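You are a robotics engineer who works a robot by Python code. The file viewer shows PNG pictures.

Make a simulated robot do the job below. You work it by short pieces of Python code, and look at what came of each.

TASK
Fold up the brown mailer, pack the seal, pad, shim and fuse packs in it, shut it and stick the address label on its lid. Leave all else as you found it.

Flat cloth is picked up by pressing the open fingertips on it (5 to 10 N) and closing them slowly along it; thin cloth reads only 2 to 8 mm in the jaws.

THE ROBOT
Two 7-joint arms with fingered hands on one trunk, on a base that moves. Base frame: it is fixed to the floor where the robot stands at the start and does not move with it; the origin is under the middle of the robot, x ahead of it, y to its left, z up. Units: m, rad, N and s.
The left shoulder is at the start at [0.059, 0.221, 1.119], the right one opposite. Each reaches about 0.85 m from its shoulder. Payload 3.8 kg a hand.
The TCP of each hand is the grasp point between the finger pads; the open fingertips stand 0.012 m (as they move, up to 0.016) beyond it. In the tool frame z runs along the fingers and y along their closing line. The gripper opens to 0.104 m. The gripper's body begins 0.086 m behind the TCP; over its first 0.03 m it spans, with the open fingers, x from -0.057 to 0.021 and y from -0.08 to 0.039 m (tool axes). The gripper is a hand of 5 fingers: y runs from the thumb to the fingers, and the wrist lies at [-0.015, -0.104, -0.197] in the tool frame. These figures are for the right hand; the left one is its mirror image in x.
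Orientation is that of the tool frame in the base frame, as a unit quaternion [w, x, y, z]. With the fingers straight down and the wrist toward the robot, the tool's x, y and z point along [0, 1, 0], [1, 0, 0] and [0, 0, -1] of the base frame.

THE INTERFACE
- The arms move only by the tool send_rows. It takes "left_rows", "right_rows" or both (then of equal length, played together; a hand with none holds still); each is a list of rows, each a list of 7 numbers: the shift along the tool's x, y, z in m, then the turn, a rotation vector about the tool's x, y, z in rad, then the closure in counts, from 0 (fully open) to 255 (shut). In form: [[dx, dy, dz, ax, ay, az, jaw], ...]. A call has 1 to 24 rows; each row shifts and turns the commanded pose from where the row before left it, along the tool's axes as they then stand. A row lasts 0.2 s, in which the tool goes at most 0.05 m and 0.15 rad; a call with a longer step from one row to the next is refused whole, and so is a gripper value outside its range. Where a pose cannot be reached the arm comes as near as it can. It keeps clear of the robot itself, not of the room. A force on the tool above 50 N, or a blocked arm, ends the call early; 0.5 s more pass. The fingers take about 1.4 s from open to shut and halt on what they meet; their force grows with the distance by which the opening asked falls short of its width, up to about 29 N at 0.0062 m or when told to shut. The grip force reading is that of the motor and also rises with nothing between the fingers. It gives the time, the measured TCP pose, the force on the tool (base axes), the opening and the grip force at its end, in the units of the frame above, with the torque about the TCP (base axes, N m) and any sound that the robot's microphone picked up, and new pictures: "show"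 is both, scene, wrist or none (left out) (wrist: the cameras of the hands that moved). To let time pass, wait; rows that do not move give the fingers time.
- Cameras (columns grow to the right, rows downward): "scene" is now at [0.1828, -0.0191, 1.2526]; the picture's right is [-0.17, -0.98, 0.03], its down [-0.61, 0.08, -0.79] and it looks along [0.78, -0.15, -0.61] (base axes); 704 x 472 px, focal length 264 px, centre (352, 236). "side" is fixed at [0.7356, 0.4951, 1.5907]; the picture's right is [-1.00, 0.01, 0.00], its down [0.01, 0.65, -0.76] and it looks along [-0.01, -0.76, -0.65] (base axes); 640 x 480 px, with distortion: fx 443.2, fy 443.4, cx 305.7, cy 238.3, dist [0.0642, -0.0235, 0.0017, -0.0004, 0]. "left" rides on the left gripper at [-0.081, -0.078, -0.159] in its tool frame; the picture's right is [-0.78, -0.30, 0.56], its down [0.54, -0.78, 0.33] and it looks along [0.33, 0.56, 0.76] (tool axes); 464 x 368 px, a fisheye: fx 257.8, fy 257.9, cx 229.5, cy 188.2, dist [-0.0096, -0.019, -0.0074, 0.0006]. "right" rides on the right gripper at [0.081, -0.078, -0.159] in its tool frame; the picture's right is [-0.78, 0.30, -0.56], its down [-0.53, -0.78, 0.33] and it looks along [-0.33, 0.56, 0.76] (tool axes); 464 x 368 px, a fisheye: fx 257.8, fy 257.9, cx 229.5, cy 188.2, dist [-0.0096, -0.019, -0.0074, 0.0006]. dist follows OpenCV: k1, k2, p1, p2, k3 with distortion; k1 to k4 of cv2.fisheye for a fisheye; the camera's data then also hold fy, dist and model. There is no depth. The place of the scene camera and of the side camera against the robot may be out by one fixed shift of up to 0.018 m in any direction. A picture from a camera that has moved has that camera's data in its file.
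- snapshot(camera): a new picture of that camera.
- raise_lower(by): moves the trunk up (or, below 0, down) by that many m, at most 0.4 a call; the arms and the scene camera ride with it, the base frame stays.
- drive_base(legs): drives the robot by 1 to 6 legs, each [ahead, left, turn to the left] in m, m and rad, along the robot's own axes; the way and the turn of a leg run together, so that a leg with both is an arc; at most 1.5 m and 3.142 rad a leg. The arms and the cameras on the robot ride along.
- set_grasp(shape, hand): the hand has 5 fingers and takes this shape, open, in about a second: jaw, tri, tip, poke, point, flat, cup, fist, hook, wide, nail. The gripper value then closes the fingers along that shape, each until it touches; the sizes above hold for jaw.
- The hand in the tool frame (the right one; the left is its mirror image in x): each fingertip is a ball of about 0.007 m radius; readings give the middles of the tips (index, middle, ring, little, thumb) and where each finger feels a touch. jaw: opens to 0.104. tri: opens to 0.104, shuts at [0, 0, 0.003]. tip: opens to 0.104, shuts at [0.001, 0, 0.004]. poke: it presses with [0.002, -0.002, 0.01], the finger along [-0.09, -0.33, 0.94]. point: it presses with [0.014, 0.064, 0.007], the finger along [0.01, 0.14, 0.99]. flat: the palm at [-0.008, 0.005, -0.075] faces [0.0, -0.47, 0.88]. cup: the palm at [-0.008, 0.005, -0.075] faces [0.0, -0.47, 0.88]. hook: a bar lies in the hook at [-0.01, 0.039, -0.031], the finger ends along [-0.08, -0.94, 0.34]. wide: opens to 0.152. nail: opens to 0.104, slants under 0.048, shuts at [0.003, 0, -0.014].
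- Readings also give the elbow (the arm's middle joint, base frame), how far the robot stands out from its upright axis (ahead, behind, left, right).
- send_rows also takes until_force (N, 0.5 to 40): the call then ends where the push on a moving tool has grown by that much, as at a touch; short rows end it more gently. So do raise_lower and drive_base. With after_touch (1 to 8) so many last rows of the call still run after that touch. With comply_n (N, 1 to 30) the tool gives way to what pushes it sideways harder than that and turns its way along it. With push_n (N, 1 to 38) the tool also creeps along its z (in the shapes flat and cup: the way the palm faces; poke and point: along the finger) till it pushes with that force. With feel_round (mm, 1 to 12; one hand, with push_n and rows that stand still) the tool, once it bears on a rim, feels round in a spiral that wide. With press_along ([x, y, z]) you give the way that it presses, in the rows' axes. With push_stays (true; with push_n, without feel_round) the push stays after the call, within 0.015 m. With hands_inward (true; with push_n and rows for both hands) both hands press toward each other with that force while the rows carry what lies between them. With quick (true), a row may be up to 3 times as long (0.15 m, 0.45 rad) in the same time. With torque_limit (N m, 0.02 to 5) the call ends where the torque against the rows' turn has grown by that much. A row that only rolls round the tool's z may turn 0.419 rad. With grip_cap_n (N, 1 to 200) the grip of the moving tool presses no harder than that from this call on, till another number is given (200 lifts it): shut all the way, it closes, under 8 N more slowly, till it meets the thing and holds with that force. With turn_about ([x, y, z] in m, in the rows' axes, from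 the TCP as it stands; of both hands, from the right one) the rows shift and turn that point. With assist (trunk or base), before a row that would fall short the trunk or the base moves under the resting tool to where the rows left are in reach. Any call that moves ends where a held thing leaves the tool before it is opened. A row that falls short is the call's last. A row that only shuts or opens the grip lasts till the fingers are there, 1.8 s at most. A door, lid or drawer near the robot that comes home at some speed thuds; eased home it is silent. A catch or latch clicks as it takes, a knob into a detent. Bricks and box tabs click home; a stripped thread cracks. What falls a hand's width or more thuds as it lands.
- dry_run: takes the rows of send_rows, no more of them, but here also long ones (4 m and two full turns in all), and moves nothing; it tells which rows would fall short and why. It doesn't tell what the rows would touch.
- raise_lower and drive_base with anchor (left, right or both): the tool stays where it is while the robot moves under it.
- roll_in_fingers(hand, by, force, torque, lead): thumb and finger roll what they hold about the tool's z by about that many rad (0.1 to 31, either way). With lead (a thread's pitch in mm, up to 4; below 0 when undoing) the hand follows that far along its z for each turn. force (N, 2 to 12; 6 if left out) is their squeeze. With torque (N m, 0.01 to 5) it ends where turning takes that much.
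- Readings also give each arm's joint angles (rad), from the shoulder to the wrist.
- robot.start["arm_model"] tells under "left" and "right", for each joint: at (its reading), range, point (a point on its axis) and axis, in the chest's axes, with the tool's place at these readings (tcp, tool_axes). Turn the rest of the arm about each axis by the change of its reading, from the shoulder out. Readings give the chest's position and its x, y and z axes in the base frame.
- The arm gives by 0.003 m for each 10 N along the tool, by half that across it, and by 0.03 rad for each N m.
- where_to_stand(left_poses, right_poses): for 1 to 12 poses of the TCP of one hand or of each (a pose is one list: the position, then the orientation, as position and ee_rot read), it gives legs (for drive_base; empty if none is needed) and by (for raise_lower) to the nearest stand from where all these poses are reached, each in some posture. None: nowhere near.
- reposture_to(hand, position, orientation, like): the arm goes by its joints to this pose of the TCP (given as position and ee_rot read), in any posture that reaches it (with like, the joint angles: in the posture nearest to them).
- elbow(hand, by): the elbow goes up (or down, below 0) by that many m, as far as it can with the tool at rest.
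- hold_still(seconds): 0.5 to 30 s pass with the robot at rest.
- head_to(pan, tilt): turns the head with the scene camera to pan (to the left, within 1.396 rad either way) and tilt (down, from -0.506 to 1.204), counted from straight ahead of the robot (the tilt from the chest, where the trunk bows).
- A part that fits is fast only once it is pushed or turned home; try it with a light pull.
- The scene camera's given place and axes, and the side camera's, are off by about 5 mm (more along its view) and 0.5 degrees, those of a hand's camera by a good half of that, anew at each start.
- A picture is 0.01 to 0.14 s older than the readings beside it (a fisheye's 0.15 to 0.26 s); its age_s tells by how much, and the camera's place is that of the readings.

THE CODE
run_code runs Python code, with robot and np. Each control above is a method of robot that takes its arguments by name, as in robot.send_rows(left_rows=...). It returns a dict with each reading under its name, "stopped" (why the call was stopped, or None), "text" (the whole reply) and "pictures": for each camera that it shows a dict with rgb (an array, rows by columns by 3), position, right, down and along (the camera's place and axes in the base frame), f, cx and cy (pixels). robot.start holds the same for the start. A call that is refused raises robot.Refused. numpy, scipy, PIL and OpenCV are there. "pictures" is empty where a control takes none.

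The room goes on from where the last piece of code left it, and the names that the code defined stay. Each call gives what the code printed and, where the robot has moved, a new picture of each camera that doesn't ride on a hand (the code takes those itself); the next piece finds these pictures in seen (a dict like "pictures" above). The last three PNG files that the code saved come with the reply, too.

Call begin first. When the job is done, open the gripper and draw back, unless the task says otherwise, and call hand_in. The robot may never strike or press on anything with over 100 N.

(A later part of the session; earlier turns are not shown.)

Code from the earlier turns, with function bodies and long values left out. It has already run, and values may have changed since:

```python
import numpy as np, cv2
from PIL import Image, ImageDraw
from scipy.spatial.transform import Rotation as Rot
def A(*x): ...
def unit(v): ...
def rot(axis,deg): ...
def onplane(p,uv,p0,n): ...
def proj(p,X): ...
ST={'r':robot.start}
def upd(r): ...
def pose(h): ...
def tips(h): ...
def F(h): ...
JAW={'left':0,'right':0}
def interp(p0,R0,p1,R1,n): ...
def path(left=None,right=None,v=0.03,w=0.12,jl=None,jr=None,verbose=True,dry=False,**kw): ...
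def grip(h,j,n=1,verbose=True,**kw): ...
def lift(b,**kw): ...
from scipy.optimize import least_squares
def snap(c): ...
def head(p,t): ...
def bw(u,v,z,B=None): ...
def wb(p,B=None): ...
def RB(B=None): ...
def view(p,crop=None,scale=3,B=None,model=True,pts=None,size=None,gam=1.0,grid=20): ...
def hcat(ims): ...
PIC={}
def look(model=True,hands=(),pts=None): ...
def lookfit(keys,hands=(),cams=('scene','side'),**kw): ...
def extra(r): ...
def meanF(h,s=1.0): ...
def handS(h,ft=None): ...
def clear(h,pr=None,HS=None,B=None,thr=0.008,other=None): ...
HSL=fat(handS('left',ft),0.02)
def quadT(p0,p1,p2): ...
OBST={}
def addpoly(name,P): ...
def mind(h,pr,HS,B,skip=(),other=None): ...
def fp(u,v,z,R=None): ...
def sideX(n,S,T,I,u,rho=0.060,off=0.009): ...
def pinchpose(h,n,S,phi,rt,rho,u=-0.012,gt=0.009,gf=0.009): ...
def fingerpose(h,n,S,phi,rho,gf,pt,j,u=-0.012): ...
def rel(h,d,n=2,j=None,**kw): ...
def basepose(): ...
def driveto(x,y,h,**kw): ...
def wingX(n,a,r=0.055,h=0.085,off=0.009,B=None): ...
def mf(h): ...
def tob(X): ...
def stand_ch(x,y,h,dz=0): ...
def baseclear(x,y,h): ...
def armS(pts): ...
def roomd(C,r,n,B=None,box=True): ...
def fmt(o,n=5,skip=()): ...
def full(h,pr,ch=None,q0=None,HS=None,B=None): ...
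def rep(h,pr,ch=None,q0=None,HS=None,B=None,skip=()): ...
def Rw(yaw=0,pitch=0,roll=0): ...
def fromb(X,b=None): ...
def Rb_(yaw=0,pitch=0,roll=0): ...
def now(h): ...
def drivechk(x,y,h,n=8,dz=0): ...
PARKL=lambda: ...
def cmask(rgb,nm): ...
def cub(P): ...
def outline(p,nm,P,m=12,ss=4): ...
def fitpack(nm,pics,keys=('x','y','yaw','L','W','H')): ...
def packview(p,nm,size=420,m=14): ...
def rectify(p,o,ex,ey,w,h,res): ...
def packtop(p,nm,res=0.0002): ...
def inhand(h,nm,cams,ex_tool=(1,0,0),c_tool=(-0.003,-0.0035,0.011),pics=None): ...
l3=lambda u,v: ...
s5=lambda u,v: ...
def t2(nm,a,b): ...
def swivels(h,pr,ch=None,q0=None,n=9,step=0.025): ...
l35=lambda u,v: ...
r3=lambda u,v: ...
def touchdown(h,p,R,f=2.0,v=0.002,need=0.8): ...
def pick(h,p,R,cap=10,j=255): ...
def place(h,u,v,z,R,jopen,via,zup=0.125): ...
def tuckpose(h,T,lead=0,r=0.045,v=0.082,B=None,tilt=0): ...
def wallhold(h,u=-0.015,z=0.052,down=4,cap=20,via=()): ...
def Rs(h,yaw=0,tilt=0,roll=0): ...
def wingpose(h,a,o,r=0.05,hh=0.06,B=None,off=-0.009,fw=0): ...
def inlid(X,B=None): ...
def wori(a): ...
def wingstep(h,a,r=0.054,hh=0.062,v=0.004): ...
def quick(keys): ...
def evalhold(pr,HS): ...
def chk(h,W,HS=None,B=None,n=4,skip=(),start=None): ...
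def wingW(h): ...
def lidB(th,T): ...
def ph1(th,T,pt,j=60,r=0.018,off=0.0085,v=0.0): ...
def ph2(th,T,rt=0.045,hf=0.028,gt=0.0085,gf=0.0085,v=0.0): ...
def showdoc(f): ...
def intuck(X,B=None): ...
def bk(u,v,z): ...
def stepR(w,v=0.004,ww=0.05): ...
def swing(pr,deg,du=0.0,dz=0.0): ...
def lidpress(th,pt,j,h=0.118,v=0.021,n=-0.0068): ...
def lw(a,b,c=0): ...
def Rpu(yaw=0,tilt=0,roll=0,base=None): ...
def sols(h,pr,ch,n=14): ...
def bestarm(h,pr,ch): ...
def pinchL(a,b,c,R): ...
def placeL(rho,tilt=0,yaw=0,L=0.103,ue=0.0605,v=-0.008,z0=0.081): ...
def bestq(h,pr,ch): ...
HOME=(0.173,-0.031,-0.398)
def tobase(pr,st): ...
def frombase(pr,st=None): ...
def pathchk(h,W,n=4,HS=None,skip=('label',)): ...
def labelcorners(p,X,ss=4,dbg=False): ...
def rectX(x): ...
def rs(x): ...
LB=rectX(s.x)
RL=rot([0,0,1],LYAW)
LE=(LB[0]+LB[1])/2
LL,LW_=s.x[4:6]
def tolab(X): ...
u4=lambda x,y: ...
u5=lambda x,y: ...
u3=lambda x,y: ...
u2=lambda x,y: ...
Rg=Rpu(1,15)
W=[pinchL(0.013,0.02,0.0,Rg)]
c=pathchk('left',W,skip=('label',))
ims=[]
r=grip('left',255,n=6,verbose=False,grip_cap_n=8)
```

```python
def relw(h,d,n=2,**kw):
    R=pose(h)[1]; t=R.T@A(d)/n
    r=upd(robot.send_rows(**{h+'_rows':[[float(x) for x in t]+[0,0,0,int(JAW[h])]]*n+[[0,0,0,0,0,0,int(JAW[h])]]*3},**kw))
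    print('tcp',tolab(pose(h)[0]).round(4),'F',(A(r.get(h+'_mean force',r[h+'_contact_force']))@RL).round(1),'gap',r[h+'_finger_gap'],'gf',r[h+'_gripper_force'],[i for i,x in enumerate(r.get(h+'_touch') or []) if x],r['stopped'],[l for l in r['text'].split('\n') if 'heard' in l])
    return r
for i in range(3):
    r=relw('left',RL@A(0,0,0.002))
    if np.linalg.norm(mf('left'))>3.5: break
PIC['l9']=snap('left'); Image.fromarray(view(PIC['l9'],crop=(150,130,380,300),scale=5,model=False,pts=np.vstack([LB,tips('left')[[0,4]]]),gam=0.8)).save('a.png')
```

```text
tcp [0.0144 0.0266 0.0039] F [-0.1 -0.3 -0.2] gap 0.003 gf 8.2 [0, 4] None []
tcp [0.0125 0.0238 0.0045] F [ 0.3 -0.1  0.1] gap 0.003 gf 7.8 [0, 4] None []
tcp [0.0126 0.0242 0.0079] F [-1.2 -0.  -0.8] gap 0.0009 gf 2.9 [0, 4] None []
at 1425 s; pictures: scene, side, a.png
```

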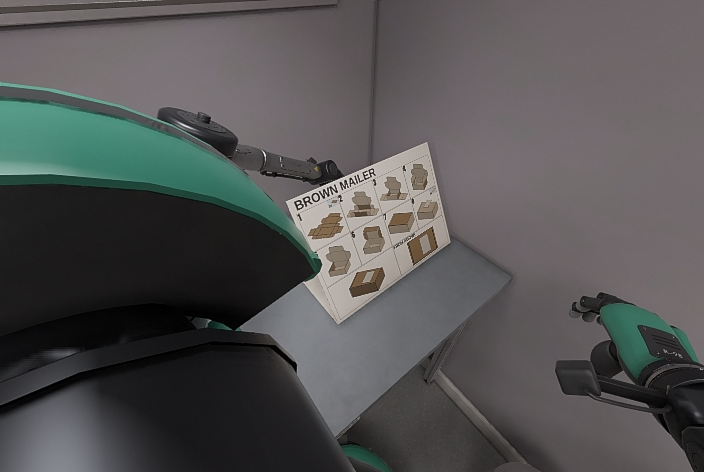

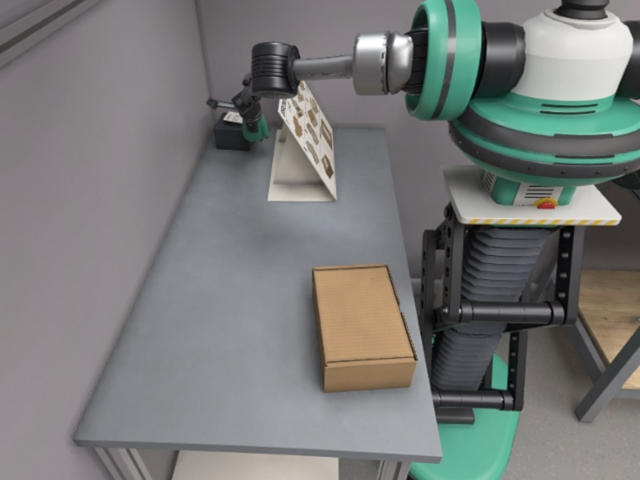

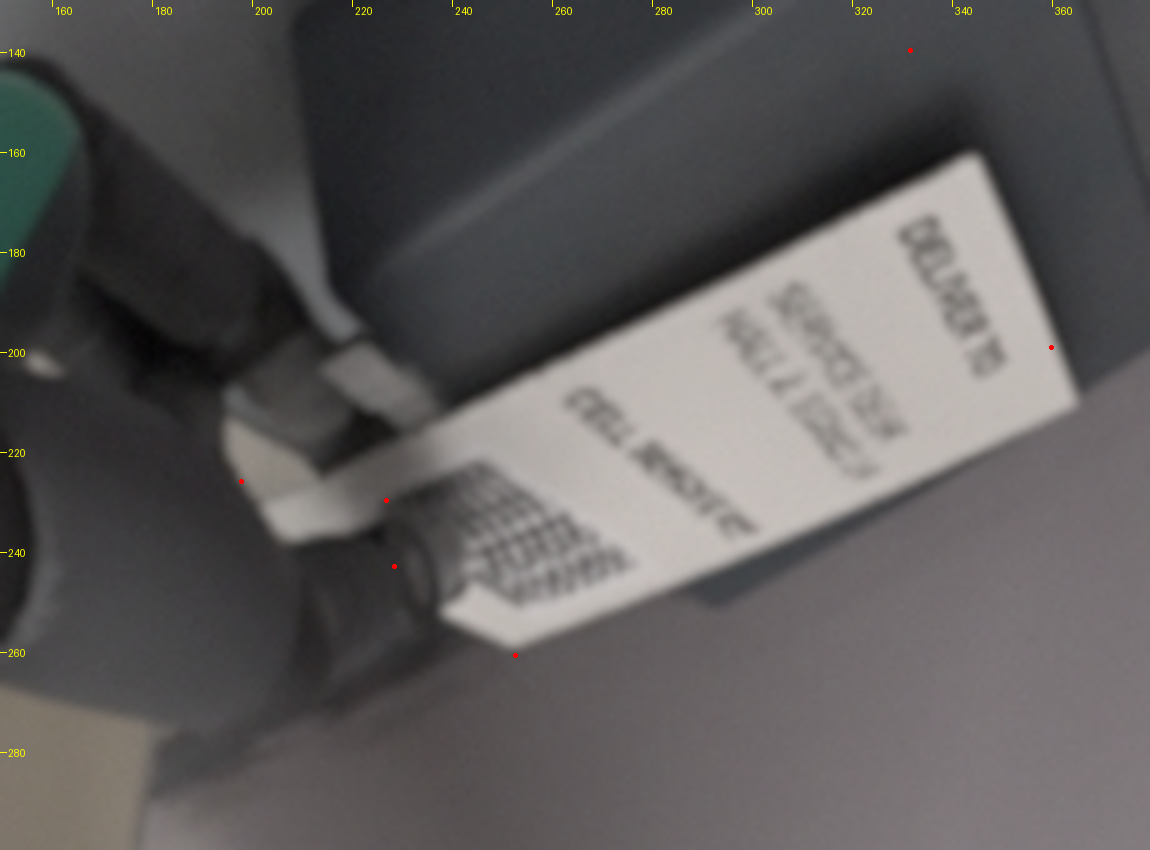

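```python
def gripinfo(h='left',s=0.5):
    m,t=meanF(h,s); r=ST['r']; print('F',m.round(1),'gap',r[h+'_finger_gap'],'gf',r[h+'_gripper_force'],'touch',t,'tips',(A(r[h+'_fingertips'])[[0,4]]*1000).round(1).tolist())
gripinfo(); gripinfo(s=1.0)
PIC['m0']=snap('left')
Image.fromarray(view(PIC['m0'],crop=(150,130,380,300),scale=5,model=False,gam=0.8)).save('a.png')
```

```text
F [-0.9  0.3 -0.6] gap 0.0017 gf 3.3 touch [[-0.001, -0.0009, 0.0029], None, None, None, [-0.0013, -0.0011, 0.0031]] tips [[-1.9, 4.5, 3.9], [-0.7, -7.0, 1.7]]
F [-1.3  0.2 -1. ] gap 0.002 gf 3.6 touch [[-0.0005, -0.0005, 0.0031], None, None, None, [-0.0005, -0.0011, 0.0022]] tips [[-2.0, 5.3, 2.8], [-0.7, -7.0, 1.7]]
at 1427 s; pictures: scene, side, a.png
```

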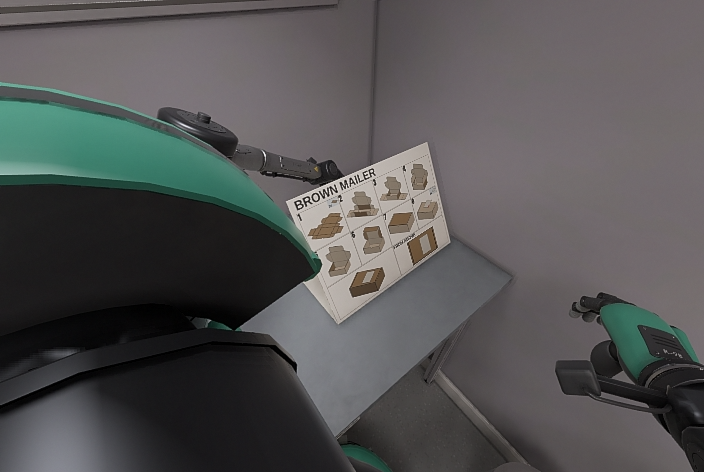

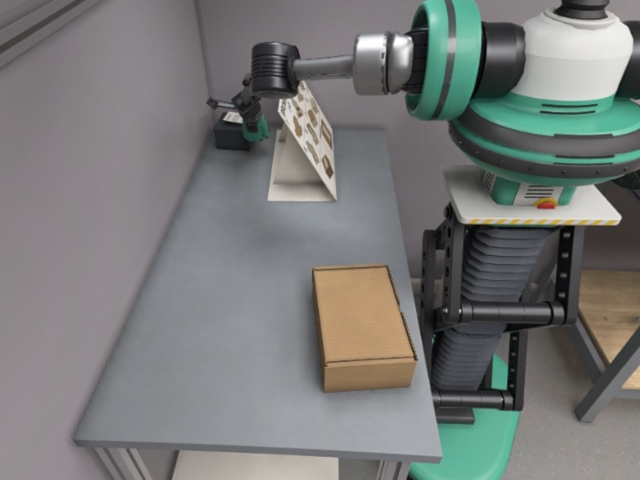

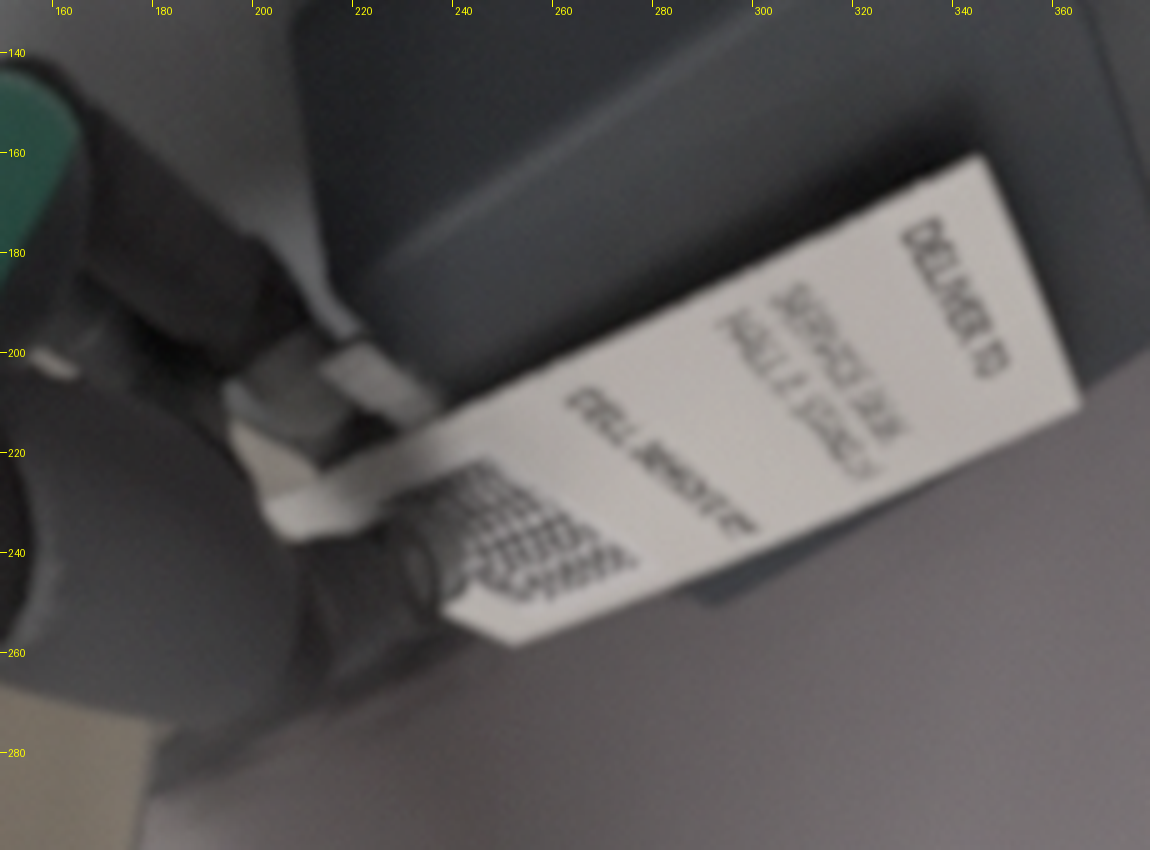

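```python
relw('left',RL@A(-0.005,0,0.0)); gripinfo()
if np.linalg.norm(mf('left'))<2.5:
    relw('left',RL@A(-0.002,0,0.005)); gripinfo()
PIC['m0']=snap('left')
Image.fromarray(view(PIC['m0'],crop=(150,130,400,300),scale=5,model=False,gam=0.8)).save('a.png')
```

```text
tcp [0.0087 0.022  0.0073] F [ 0.2 -0.1  0.2] gap 0.002 gf 4.9 [0, 4] None []
F [ 0.2 -0.   0.4] gap 0.0017 gf 6.1 touch [[-0.0022, -0.0018, 0.0028], None, None, None, [-0.0007, -0.0011, 0.0035]] tips [[-1.9, 4.4, 3.3], [-0.7, -7.0, 1.7]]
tcp [0.0052 0.0227 0.0118] F [-0.5  0.3  0.4] gap 0.0019 gf 8.4 [0, 4] None []
F [-0.2  0.1 -0.7] gap 0.0024 gf 8.0 touch [[-0.0021, -0.0009, 0.0014], None, None, None, [-0.0017, -0.0009, 0.0027]] tips [[-2.5, 4.4, 3.4], [-1.0, -7.4, 2.4]]
at 1430 s; pictures: scene, side, a.png
```

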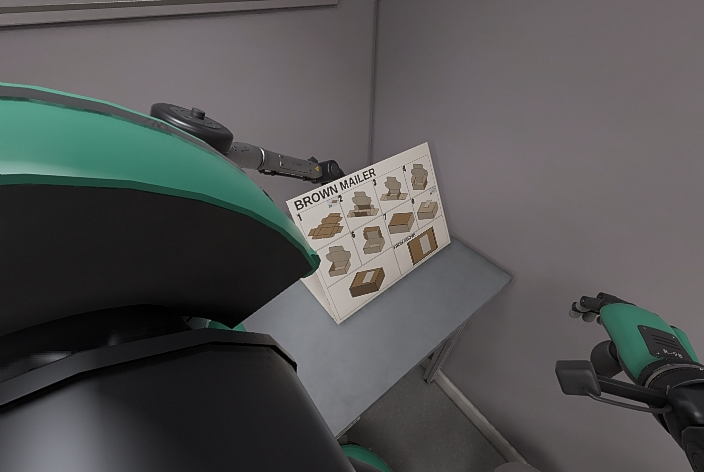

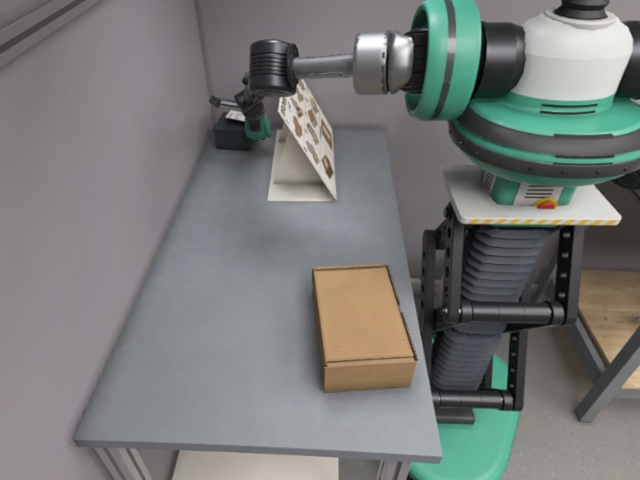

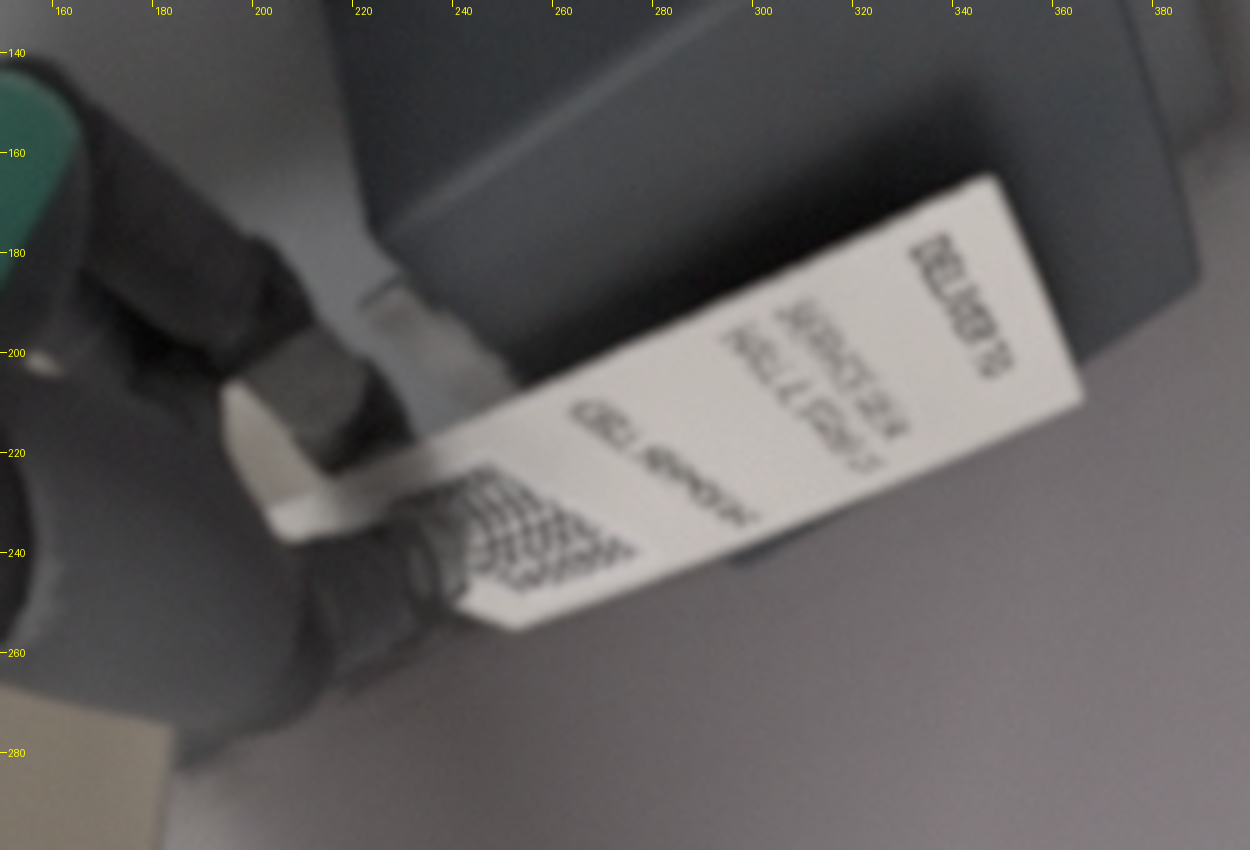

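```python
relw('left',RL@A(0.0,0.004,0.02),n=5); gripinfo()
relw('left',RL@A(0.003,0.01,0.03),n=6); gripinfo(); now('left')
PIC['m1']=snap('left')
Image.fromarray(view(PIC['m1'],crop=(150,130,400,300),scale=5,model=False,gam=0.8)).save('a.png')
```

```text
tcp [0.006  0.0299 0.0315] F [0.3 0.  0.3] gap 0.0024 gf 8.0 [0, 4] None []
F [0.2 0.1 0.3] gap 0.0024 gf 8.0 touch [[-0.0022, -0.0009, 0.0018], None, None, None, [-0.002, -0.0009, 0.0031]] tips [[-2.5, 4.4, 3.4], [-1.0, -7.4, 2.4]]
tcp [0.0091 0.0372 0.062 ] F [ 0.1 -0.3 -0. ] gap 0.0017 gf 8.1 [0, 4] None []
F [-0.  -0.1 -0. ] gap 0.0017 gf 7.7 touch [[-0.0026, -0.0008, 0.0032], None, None, None, [-0.0011, -0.0013, 0.0028]] tips [[-2.5, 4.4, 3.4], [-1.0, -7.4, 2.4]]
left elb [0.8108, -0.3542, 1.2776] q [ 1.26  1.44 -1.72  1.26 -1.1   0.48 -0.53] 
    hand: label/idx2 35, bar/idx2 35, disp/idx1 36, card/wrist 36, wallB/cam 51, cardleg 
    arm: card/fore 53, cardleg/fore 102, wallB/fore 142
at 1435 s; pictures: scene, side, a.png
```

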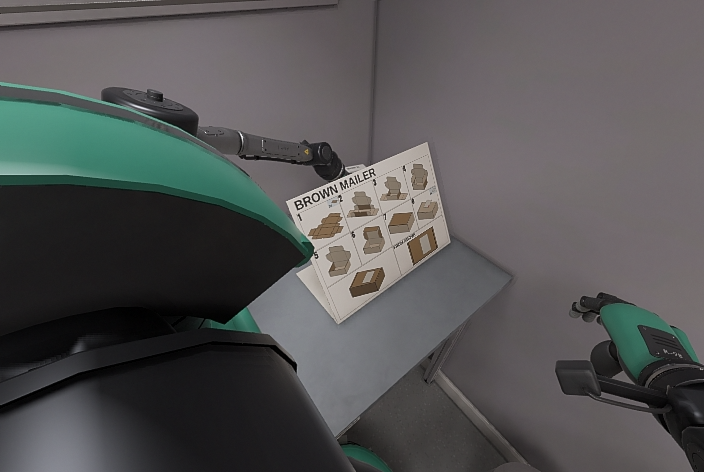

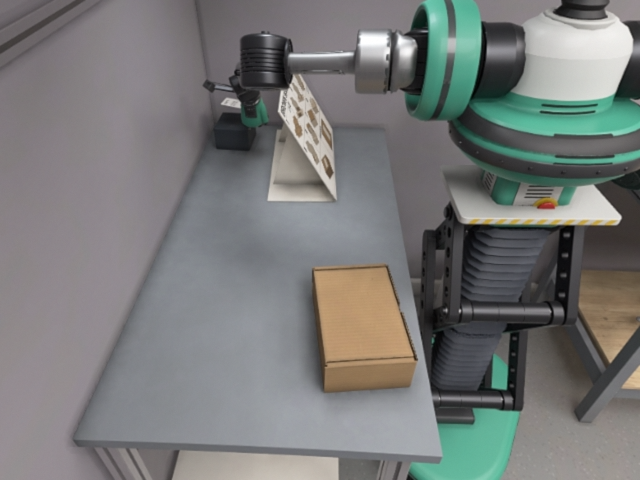

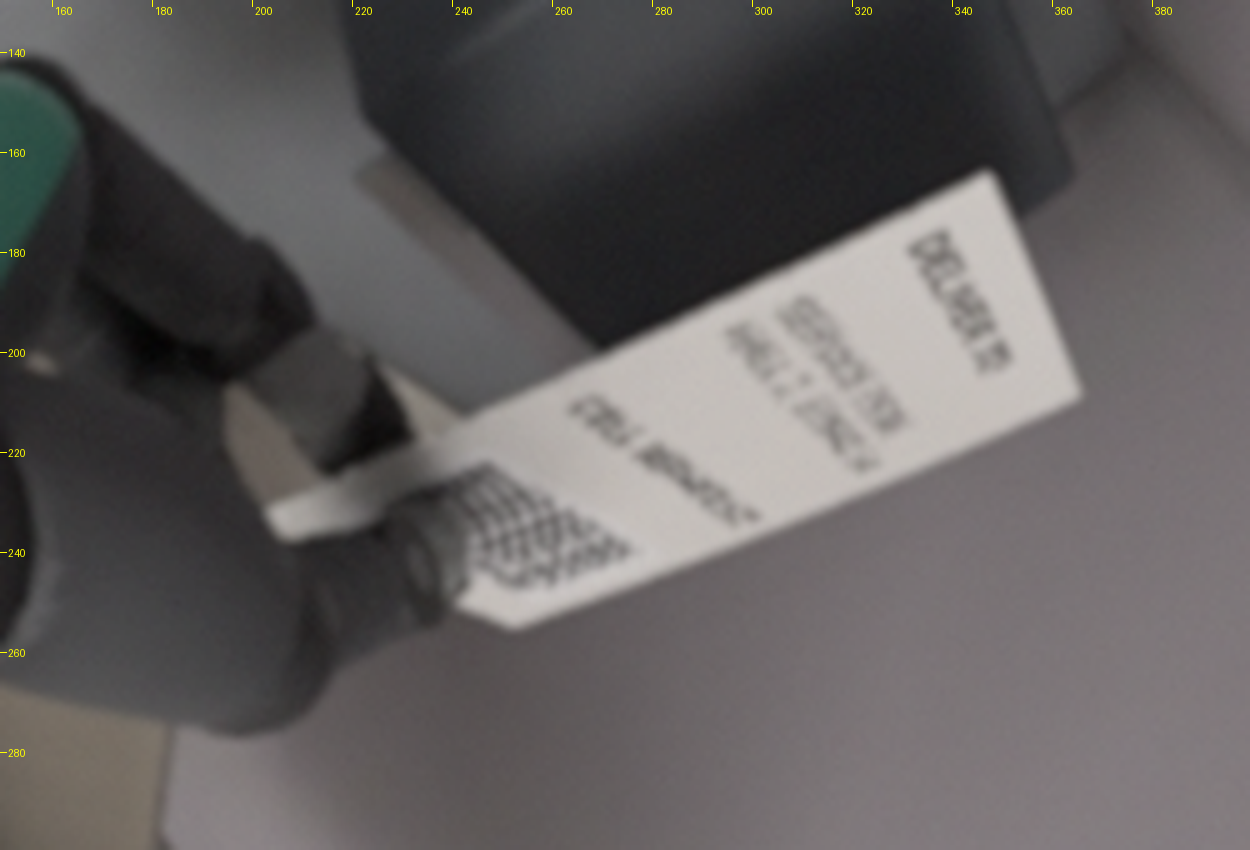

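```python
LOC=A([[0,-LW_/2,0],[0,LW_/2,0],[LL,LW_/2,0],[LL,-LW_/2,0]])
PINCH=A(-0.002,-0.0012,0.003)
# label pose in the tool frame: X_tool = t + Rt @ X_label
p9=pinchL(0.013,0.02,0.002,Rg); LT={'R':Rg.T@RL,'t':Rg.T@(LE+A(0,0,0.002)-p9[0])}
def labW(pr=None):
    p,R=pr or pose('left'); return p+(LT['t']+LOC@LT['R'].T)@R.T
def fitlabel(pic,uvs,idx=(0,2,3)):
    p,R=pose('left'); R0,t0=LT['R'].copy(),LT['t'].copy()
    def f(x):
        Rt=Rot.from_rotvec(x[:3]).as_matrix()@R0; t=t0+x[3:]; X=p+(t+LOC@Rt.T)@R.T; pl=(PINCH-t)@Rt
        return np.r_[(proj(pic,X[list(idx)])-A(uvs)).ravel(),pl[2]*1000,(pl[0]-0.0135)*300,(pl[1]-0.02)*300]
    s=least_squares(f,np.zeros(6)); LT['R']=Rot.from_rotvec(s.x[:3]).as_matrix()@R0; LT['t']=t0+s.x[3:]
    print('res',s.fun.round(1),'pinch in label',((PINCH-LT['t'])@LT['R']).round(4),'\n',LT['R'].round(3))
fitlabel(PIC['m1'],[(252.5,255.7),(347.5,163.1),(366.1,208.7)])
Cn=labelcorners(PIC['m1'],labW()); print(Cn)
fitlabel(PIC['m1'],Cn[[0,2,3]]*A([[0],[1],[1]])+A([[252.5,255.7],[0,0],[0,0]]))
print(labW())
del OBST['label']
def withlabel(HS):
    g=np.array([[a,b,0] for a in np.linspace(0,LL,9) for b in np.linspace(-LW_/2,LW_/2,7)]); X=LT['t']+g@LT['R'].T
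    return np.vstack([HS[0],X]),np.r_[HS[1],np.full(len(X),0.001)],list(HS[2])+['label']*len(X)
HSL=withlabel(handS('left'))
W=[(A(0.89,-0.78,1.04),Rpu(1,15)),(A(0.89,-0.77,1.125),Rpu(1,15))]
c=pathchk('left',W,HS=HSL); r=path(left=W,dry=True)
if c>0.025 and 'every row' in r['text']:
    path(left=W,v=0.012); lift(0.075); now('left'); gripinfo(); print(pose('left')[0])
```

```text
res [ 0.1  0.4  0.   0.2  0.  -0.3  0.4  0.  -0.7] pinch in label [0.0136 0.0178 0.0004] 
 [[-0.99   0.001  0.142]
 [-0.141  0.098 -0.985]
 [-0.015 -0.995 -0.096]]
Traceback (most recent call last):
  File "code217", line 15, in <module>
    Cn=labelcorners(PIC['m1'],labW()); print(Cn)
  File "code207", line 10, in labelcorners
    k=np.where(dv<0.75*dv.min())[0]; k=k[k>k.max()-25]; k=k[np.argmin(dv[k])]; rays.append(ray(p,pts[k])[1])
                                           ~~~~~^^
ValueError: zero-size array to reduction operation maximum which has no identity
at 1435 s; pictures: none, as the robot has not moved
```

```python
print(labW())
OBST.pop('label',None)
def withlabel(HS):
    g=np.array([[a,b,0] for a in np.linspace(0,LL,9) for b in np.linspace(-LW_/2,LW_/2,7)]); X=LT['t']+g@LT['R'].T
    return np.vstack([HS[0],X]),np.r_[HS[1],np.full(len(X),0.001)],list(HS[2])+['label']*len(X)
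HSL=withlabel(handS('left'))
W=[(A(0.89,-0.78,1.04),Rpu(1,15)),(A(0.89,-0.77,1.125),Rpu(1,15))]
c=pathchk('left',W,HS=HSL,skip=()); r=path(left=W,dry=True)
if c>0.025 and 'every row' in r['text']:
    path(left=W,v=0.012); lift(0.075); now('left'); gripinfo(); print(pose('left')[0])
    PIC['m1']=snap('left'); Image.fromarray(view(PIC['m1'],crop=(150,130,400,300),scale=4,model=False,gam=0.8,pts=labW())).save('a.png')
```

```text
[[ 0.8728 -0.8646  0.9737]
 [ 0.88   -0.7873  0.9862]
 [ 0.9947 -0.8006  1.0028]
 [ 0.9875 -0.878   0.9903]]
hand card/palm@1 41, bar/idx2@0 50, disp/idx1@0 51, wallB/cam@0 51, cardleg2/label@0 83, cardleg/wrist@0 95,  
arm card/fore@0 60, cardleg/fore@0 110, wallB/fore@0 142 q [ 1.46  1.7  -1.54  1.55 -1.37  0.83 -0.29] e 0.000 elb [ 0.82 -0.29  1.31]
every row is in reach
left fingertips at the last pose, as now bent (base frame): [[0.893, -0.771, 1.121], [0.887, -0.713, 1.142], [0.871, -0.705, 1.146], [0.859, -0.699, 1.15], [0.891, -0.773, 1.132]]
  >> left_touch: [[-0.0021, -0.001, 0.0029], -, -, -, [-0.0022, -0.0015, 0.0032]]
L [ 0.8904 -0.7692  1.1246] err [ 0.0004  0.0008 -0.0004] ang 0.2 F [-0.1, -0.1, 0.8] gap 0.0017 gf 7.9
  >> left_touch: [[-0.0017, -0.001, 0.0029], -, -, -, [-0.0023, -0.0011, 0.0025]]
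chest [0.3067, -0.2357, 1.3815] [-0.45, 0.006]
left elb [0.8196, -0.2887, 1.4065] q [ 0.78  1.72 -0.96  1.54 -1.26  0.75 -0.32] 
    hand: wallB/cam 53, card/palm 84 
    arm: wallB/fore 144
F [-0.1 -0.1  0.1] gap 0.0017 gf 8.2 touch [[-0.0023, -0.0009, 0.0031], None, None, None, [-0.0015, -0.0004, 0.0026]] tips [[-2.5, 4.4, 3.4], [-1.0, -7.4, 2.4]]
[ 0.8894 -0.7692  1.2   ]
at 1440 s; pictures: scene, side, a.png
```

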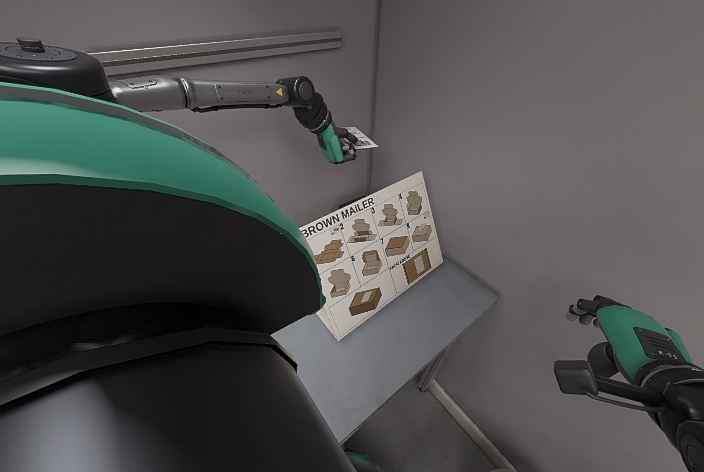

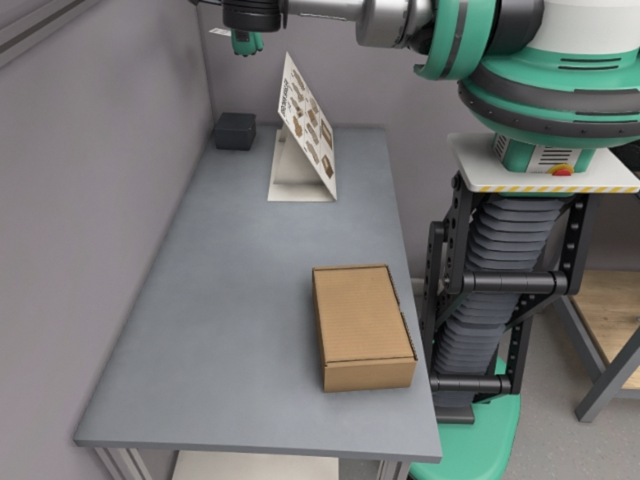

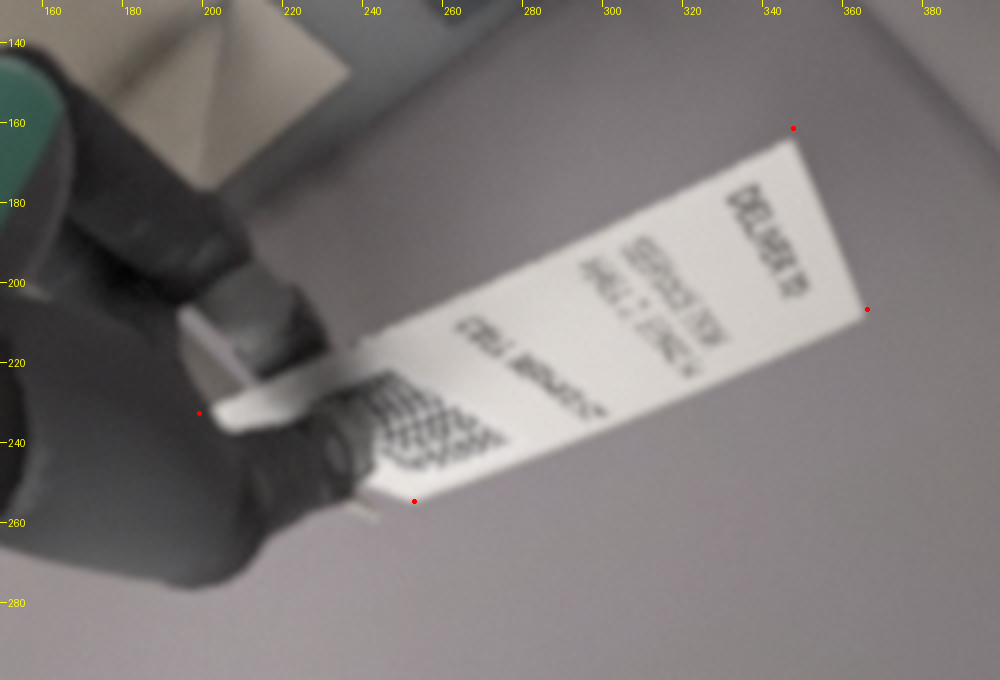

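```python
W=[(A(0.80,-0.77,1.23),Rpu(-3,15)),(A(0.68,-0.78,1.25),Rpu(-10,15))]
c=pathchk('left',W,HS=HSL,skip=()); r=path(left=W,dry=True)
if c>0.025 and 'every row' in r['text']:
    path(left=W,v=0.015); gripinfo()
    c=drivechk(0.225,-0.21,-1.57)
    if c>0.02:
        r=driveto(0.225,-0.21,-1.57); gripinfo()
        print(drivechk(*HOME))
```

```text
hand wallB/cam@0 73, card/idx1@0 78, wallR/label@1 91, cardleg2/label@0 144 
arm  q [ 0.8   1.62 -0.76  2.   -1.63  0.94  0.17] e 0.000 elb [ 0.82 -0.31  1.39]
every row is in reach
left fingertips at the last pose, as now bent (base frame): [[0.683, -0.782, 1.245], [0.688, -0.724, 1.267], [0.674, -0.713, 1.27], [0.664, -0.705, 1.274], [0.68, -0.783, 1.256]]
  >> left_touch: [[-0.001, -0.0012, 0.0034], -, -, -, [-0.0013, -0.0021, 0.0028]]
L [ 0.6805 -0.7793  1.2494] err [ 0.0005  0.0007 -0.0006] ang 0.3 F [0.7, -0.1, 0.7] gap 0.0019 gf 8.5
F [ 0.1 -0.4 -0. ] gap 0.0013 gf 7.8 touch [[-0.0008, 0.0001, 0.0029], None, None, None, [-0.0006, -0.0015, 0.003]] tips [[-2.2, 4.1, 3.4], [-1.0, -7.4, 2.4]]
drive: arms card/l.idx1 130 | base {'bin': 0.113, 'pedal': 0.053, 'legL': 0.13, 'shelf': 0.055, 'rack': 0.313, 'table': 0.03}
leg [-0.0503 -0.0836] 0.026000000000000023
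  >> left_touch: [[-0.0009, -0.0005, 0.0024], -, -, -, [-0.0014, -0.0015, 0.0032]]
base [0.2263, -0.2151, -1.571] [0.524, 0.381, 0.581, 0.349]
F [-0.  -0.1 -0.2] gap 0.0019 gf 8.0 touch [[-0.002, -0.0009, 0.0024], None, None, None, [-0.0011, -0.0016, 0.0034]] tips [[-2.4, 3.1, 3.0], [-1.0, -7.4, 2.4]]
drive: arms card/l.idx1 105 | base {'bin': 0.145, 'pedal': 0.093, 'legL': 0.067, 'shelf': 0.093, 'rack': 0.31, 'table': 0.073}
0.067
at 1446 s; pictures: scene, side
```

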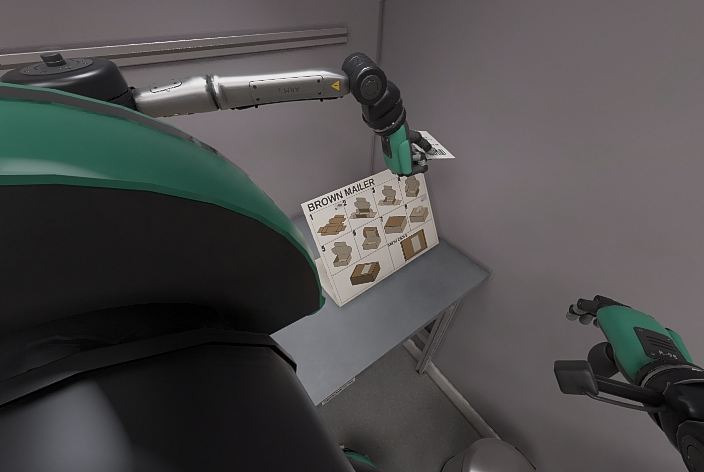

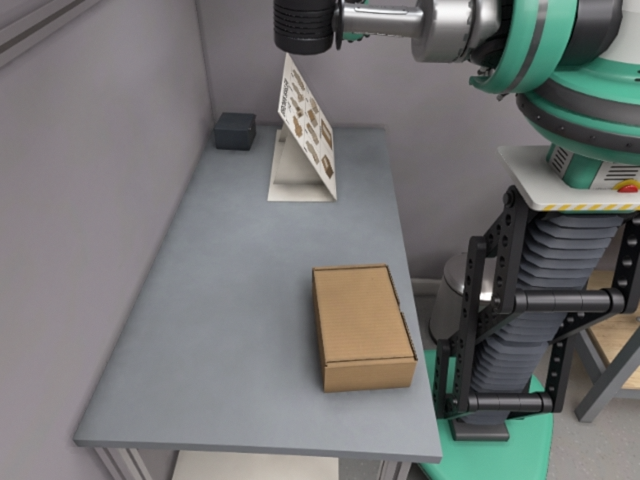

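```python
r=driveto(*HOME); gripinfo(); head(0.3,0.8)
lookfit(['x','y','yaw'],hands=('left',),pts=labW())
print(pose('left')[0],pose('right')[0]); now('left')
```

```text
leg [-0.1933  0.0611] 1.173
  >> left_touch: [[-0.0027, -0.0008, 0.0027], -, -, -, [-0.0021, -0.0012, 0.0032]]
base [0.171, -0.0265, -0.376] [0.523, 0.378, 0.577, 0.356]
F [-0.   0.1  0.4] gap 0.0021 gf 7.8 touch [[-0.0019, -0.0009, 0.0036], None, None, None, [-0.0019, -0.0018, 0.0032]] tips [[-2.8, 2.4, 3.3], [-1.0, -7.4, 2.4]]
fit {'x': 0.6333, 'y': -0.0535, 'yaw': 4.0} cost 898
[0.7817 0.1457 1.2495] [ 0.584  -0.1673  1.1133]
left elb [0.3856, 0.4383, 1.3927] q [ 0.78  1.62 -0.73  2.   -1.62  0.95  0.17] 
    hand:  
    arm:
at 1452 s; pictures: scene, side, a.png, b.png
```

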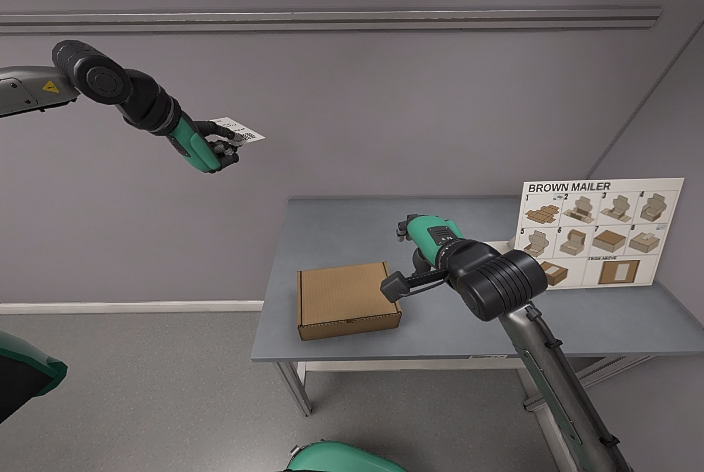

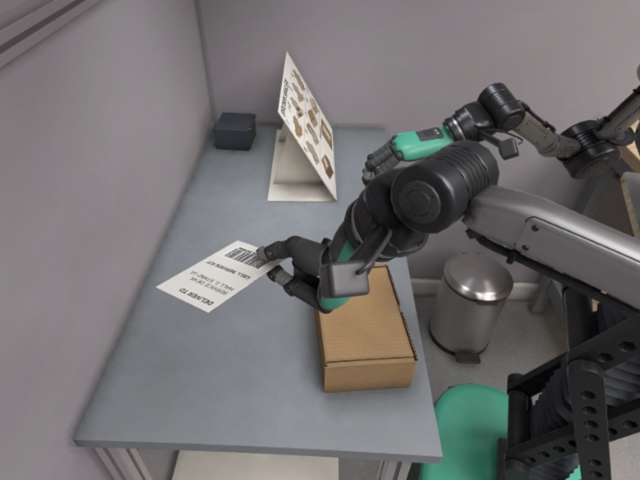

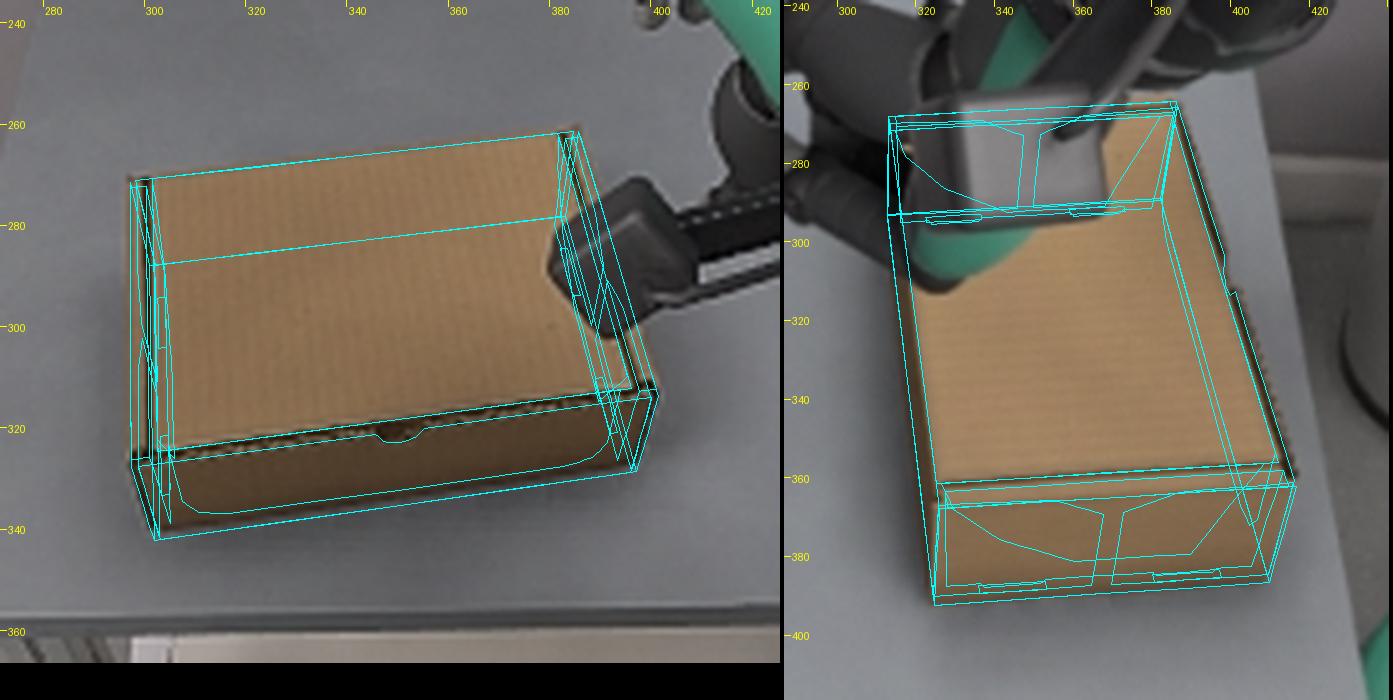

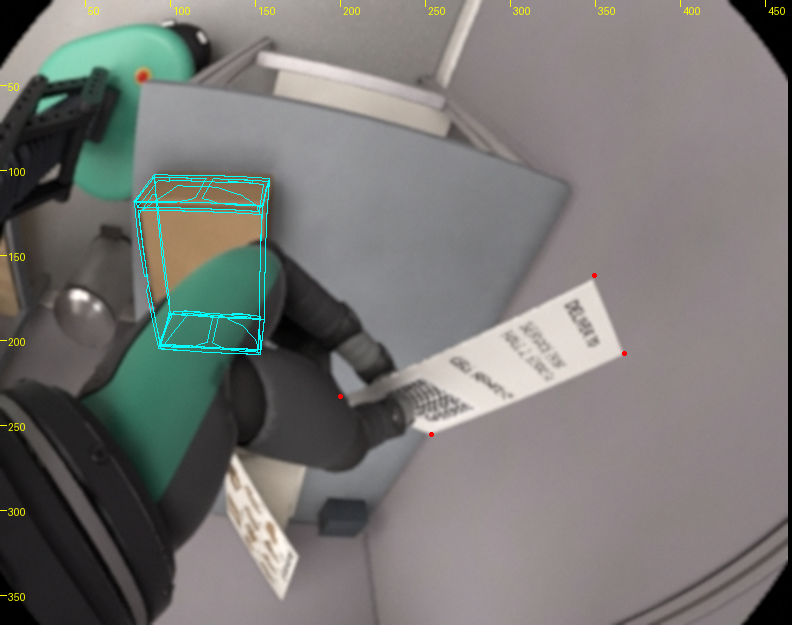

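```python
p,R=pose('right'); W=[(p+A(0.0,-0.09,0.0),R)]
r=path(right=W,dry=True)
if 'every row' in r['text']: path(right=W,v=0.02)
lift(-0.095); gripinfo()
def labpose(rho,ue=0.060,v=-0.02,gap=0.0,yaw=0):
    Rl=RB()@rot([0,0,1],yaw)@rot([0,1,0],rho); R=Rl@LT['R'].T
    far=LT['t']+LT['R']@A(LL,0,0); return (bw(ue,v,0.080+gap)-R@far,R)
H1=labpose(35,gap=0.03); print([wb(x).round(3) for x in labW(H1)])
print(clear('left',labpose(35),thr=0.03))
mid=interp(*pose('left'),*H1,2)[0]; mid=(mid[0]+A(0,0,0.03),mid[1])
W=[mid,(H1[0]+A(0,0,0.03),H1[1]),H1]
q=None
for w in W: q=rep('left',w,q0=q)
c=pathchk('left',W,HS=HSL,skip=()); chk('left',W,HS=HSL); r=path(left=W,dry=True)
```

```text
every row is in reach
right fingertips at the last pose, as now bent (base frame): [[0.621, -0.247, 1.124], [0.622, -0.264, 1.124], [0.622, -0.28, 1.128], [0.622, -0.296, 1.14], [0.548, -0.26, 1.098]]
  >> left_touch: [[-0.0018, -0.0009, 0.0029], -, -, -, [-0.002, -0.0016, 0.0028]]
R [ 0.5823 -0.2585  1.1141] err [-0.0017 -0.0012  0.0008] ang 0.0 F [0.1, -0.1, -0.4] gap 0.0648 gf 0.0
  >> left_touch: [[-0.0017, -0.0008, 0.0026], -, -, -, [-0.0013, -0.0016, 0.0029]]
chest [0.1478, -0.0196, 1.2862] [-0.355, 0.101]
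F [-0.  -0.1 -0.1] gap 0.0023 gf 8.3 touch [[-0.002, -0.0011, 0.0031], None, None, None, [-0.0022, -0.002, 0.0034]] tips [[-2.8, 2.4, 3.3], [-1.0, -7.4, 2.4]]
[array([-0.036, -0.059,  0.177]), array([-0.036,  0.019,  0.177]), array([0.06 , 0.019, 0.11 ]), array([ 0.06 , -0.059,  0.11 ])]
LID:palm 22,idx1 23,idx2 24 | WL:palm 28 | other:thumb3-idx3 178
e 0.000 a 0.0 m 0.51 q [ 0.59  1.53 -0.61  2.01 -1.1   0.99 -0.21] elb [0.41 0.43 1.27] 
    hand:  
    arm: 
e 0.000 a 0.0 m 0.68 q [ 0.64  1.17 -0.83  1.84 -0.89  1.16 -0.52] elb [0.45 0.38 1.19] 
    hand: LID/palm 82, WL/palm 84, IL/palm 86, TUCK/idx1 87, SL/palm 88, F/idx1 90, B/ca 
    arm: 
e 0.000 a 0.0 m 0.72 q [ 0.66  1.16 -0.92  1.79 -0.88  1.12 -0.59] elb [0.45 0.38 1.18] 
    hand: LID/palm 52, WL/palm 55, IL/palm 57, TUCK/idx1 59, SL/palm 60, F/idx1 63, B/ca 
    arm: 
hand LID/label@2 28, B/label@2 32, WR/label@2 54, WL/palm@2 55, IL/palm@2 57, IR/label@2 57, TUCK/idx1@2 58,  
arm  q [ 0.51  1.1  -0.73  1.79 -0.97  1.18 -0.54] e 0.000 elb [0.44 0.37 1.16]
closest: [('LID', 28, 2), ('B', 32, 2), ('WR', 54, 2), ('WL', 55, 2), ('IL', 57, 2)]
every row is in reach
left fingertips at the last pose, as now bent (base frame): [[0.606, -0.057, 1.016], [0.601, 0.003, 1.032], [0.59, 0.009, 1.045], [0.583, 0.014, 1.055], [0.611, -0.057, 1.025]]
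at 1456 s; pictures: scene, side
```

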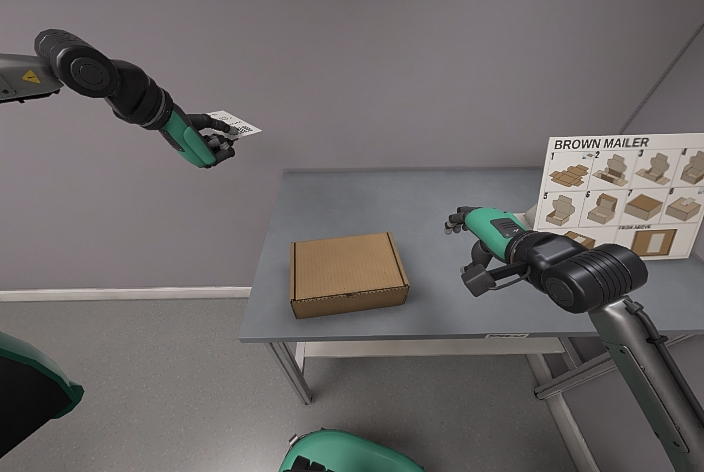

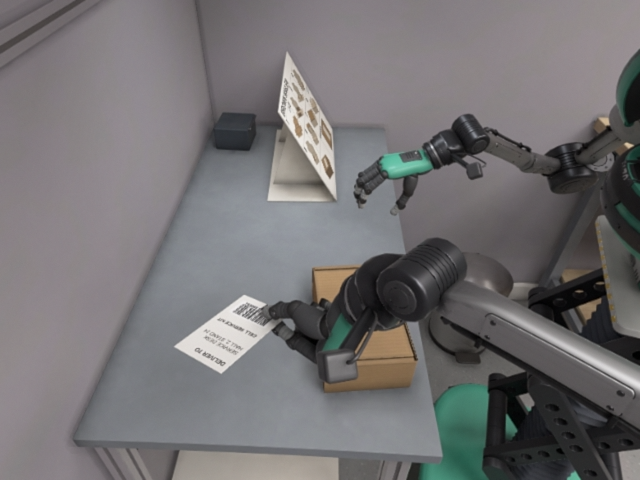

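```python
T,pl=OBST['card']; pc=seen['scene']
P4=np.array([(T@A(u,v,0,1))[:3] for u,v in pl]); ex=unit(P4[1]-P4[0]); ey=unit(P4[0]-P4[3])
c0=onplane(pc,(652,242),T[:3,3],T[:3,2]); im=rectify(pc,c0-ex*0.07-ey*0.05,ex,ey,0.14,0.10,0.0002); Image.fromarray(im).save('c.png')
path(left=W,v=0.015,w=0.08); gripinfo()
look(model=False,hands=('left','right'),pts=labW())
```

```text
>> left_touch: [[-0.0019, -0.0011, 0.0034], -, -, -, [-0.002, -0.0016, 0.0032]]
L [ 0.607  -0.055   1.0205] err [-0.0001 -0.0005 -0.0006] ang 0.2 F [0.9, 0.2, 0.0] gap 0.0023 gf 8.2
F [ 0.2 -0.1 -0.1] gap 0.0023 gf 8.0 touch [[-0.0014, -0.001, 0.0033], None, None, None, [-0.0024, -0.0018, 0.0032]] tips [[-2.8, 2.4, 3.3], [-1.0, -7.4, 2.4]]
at 1462 s; pictures: scene, side, c.png, a.png, b.png
```

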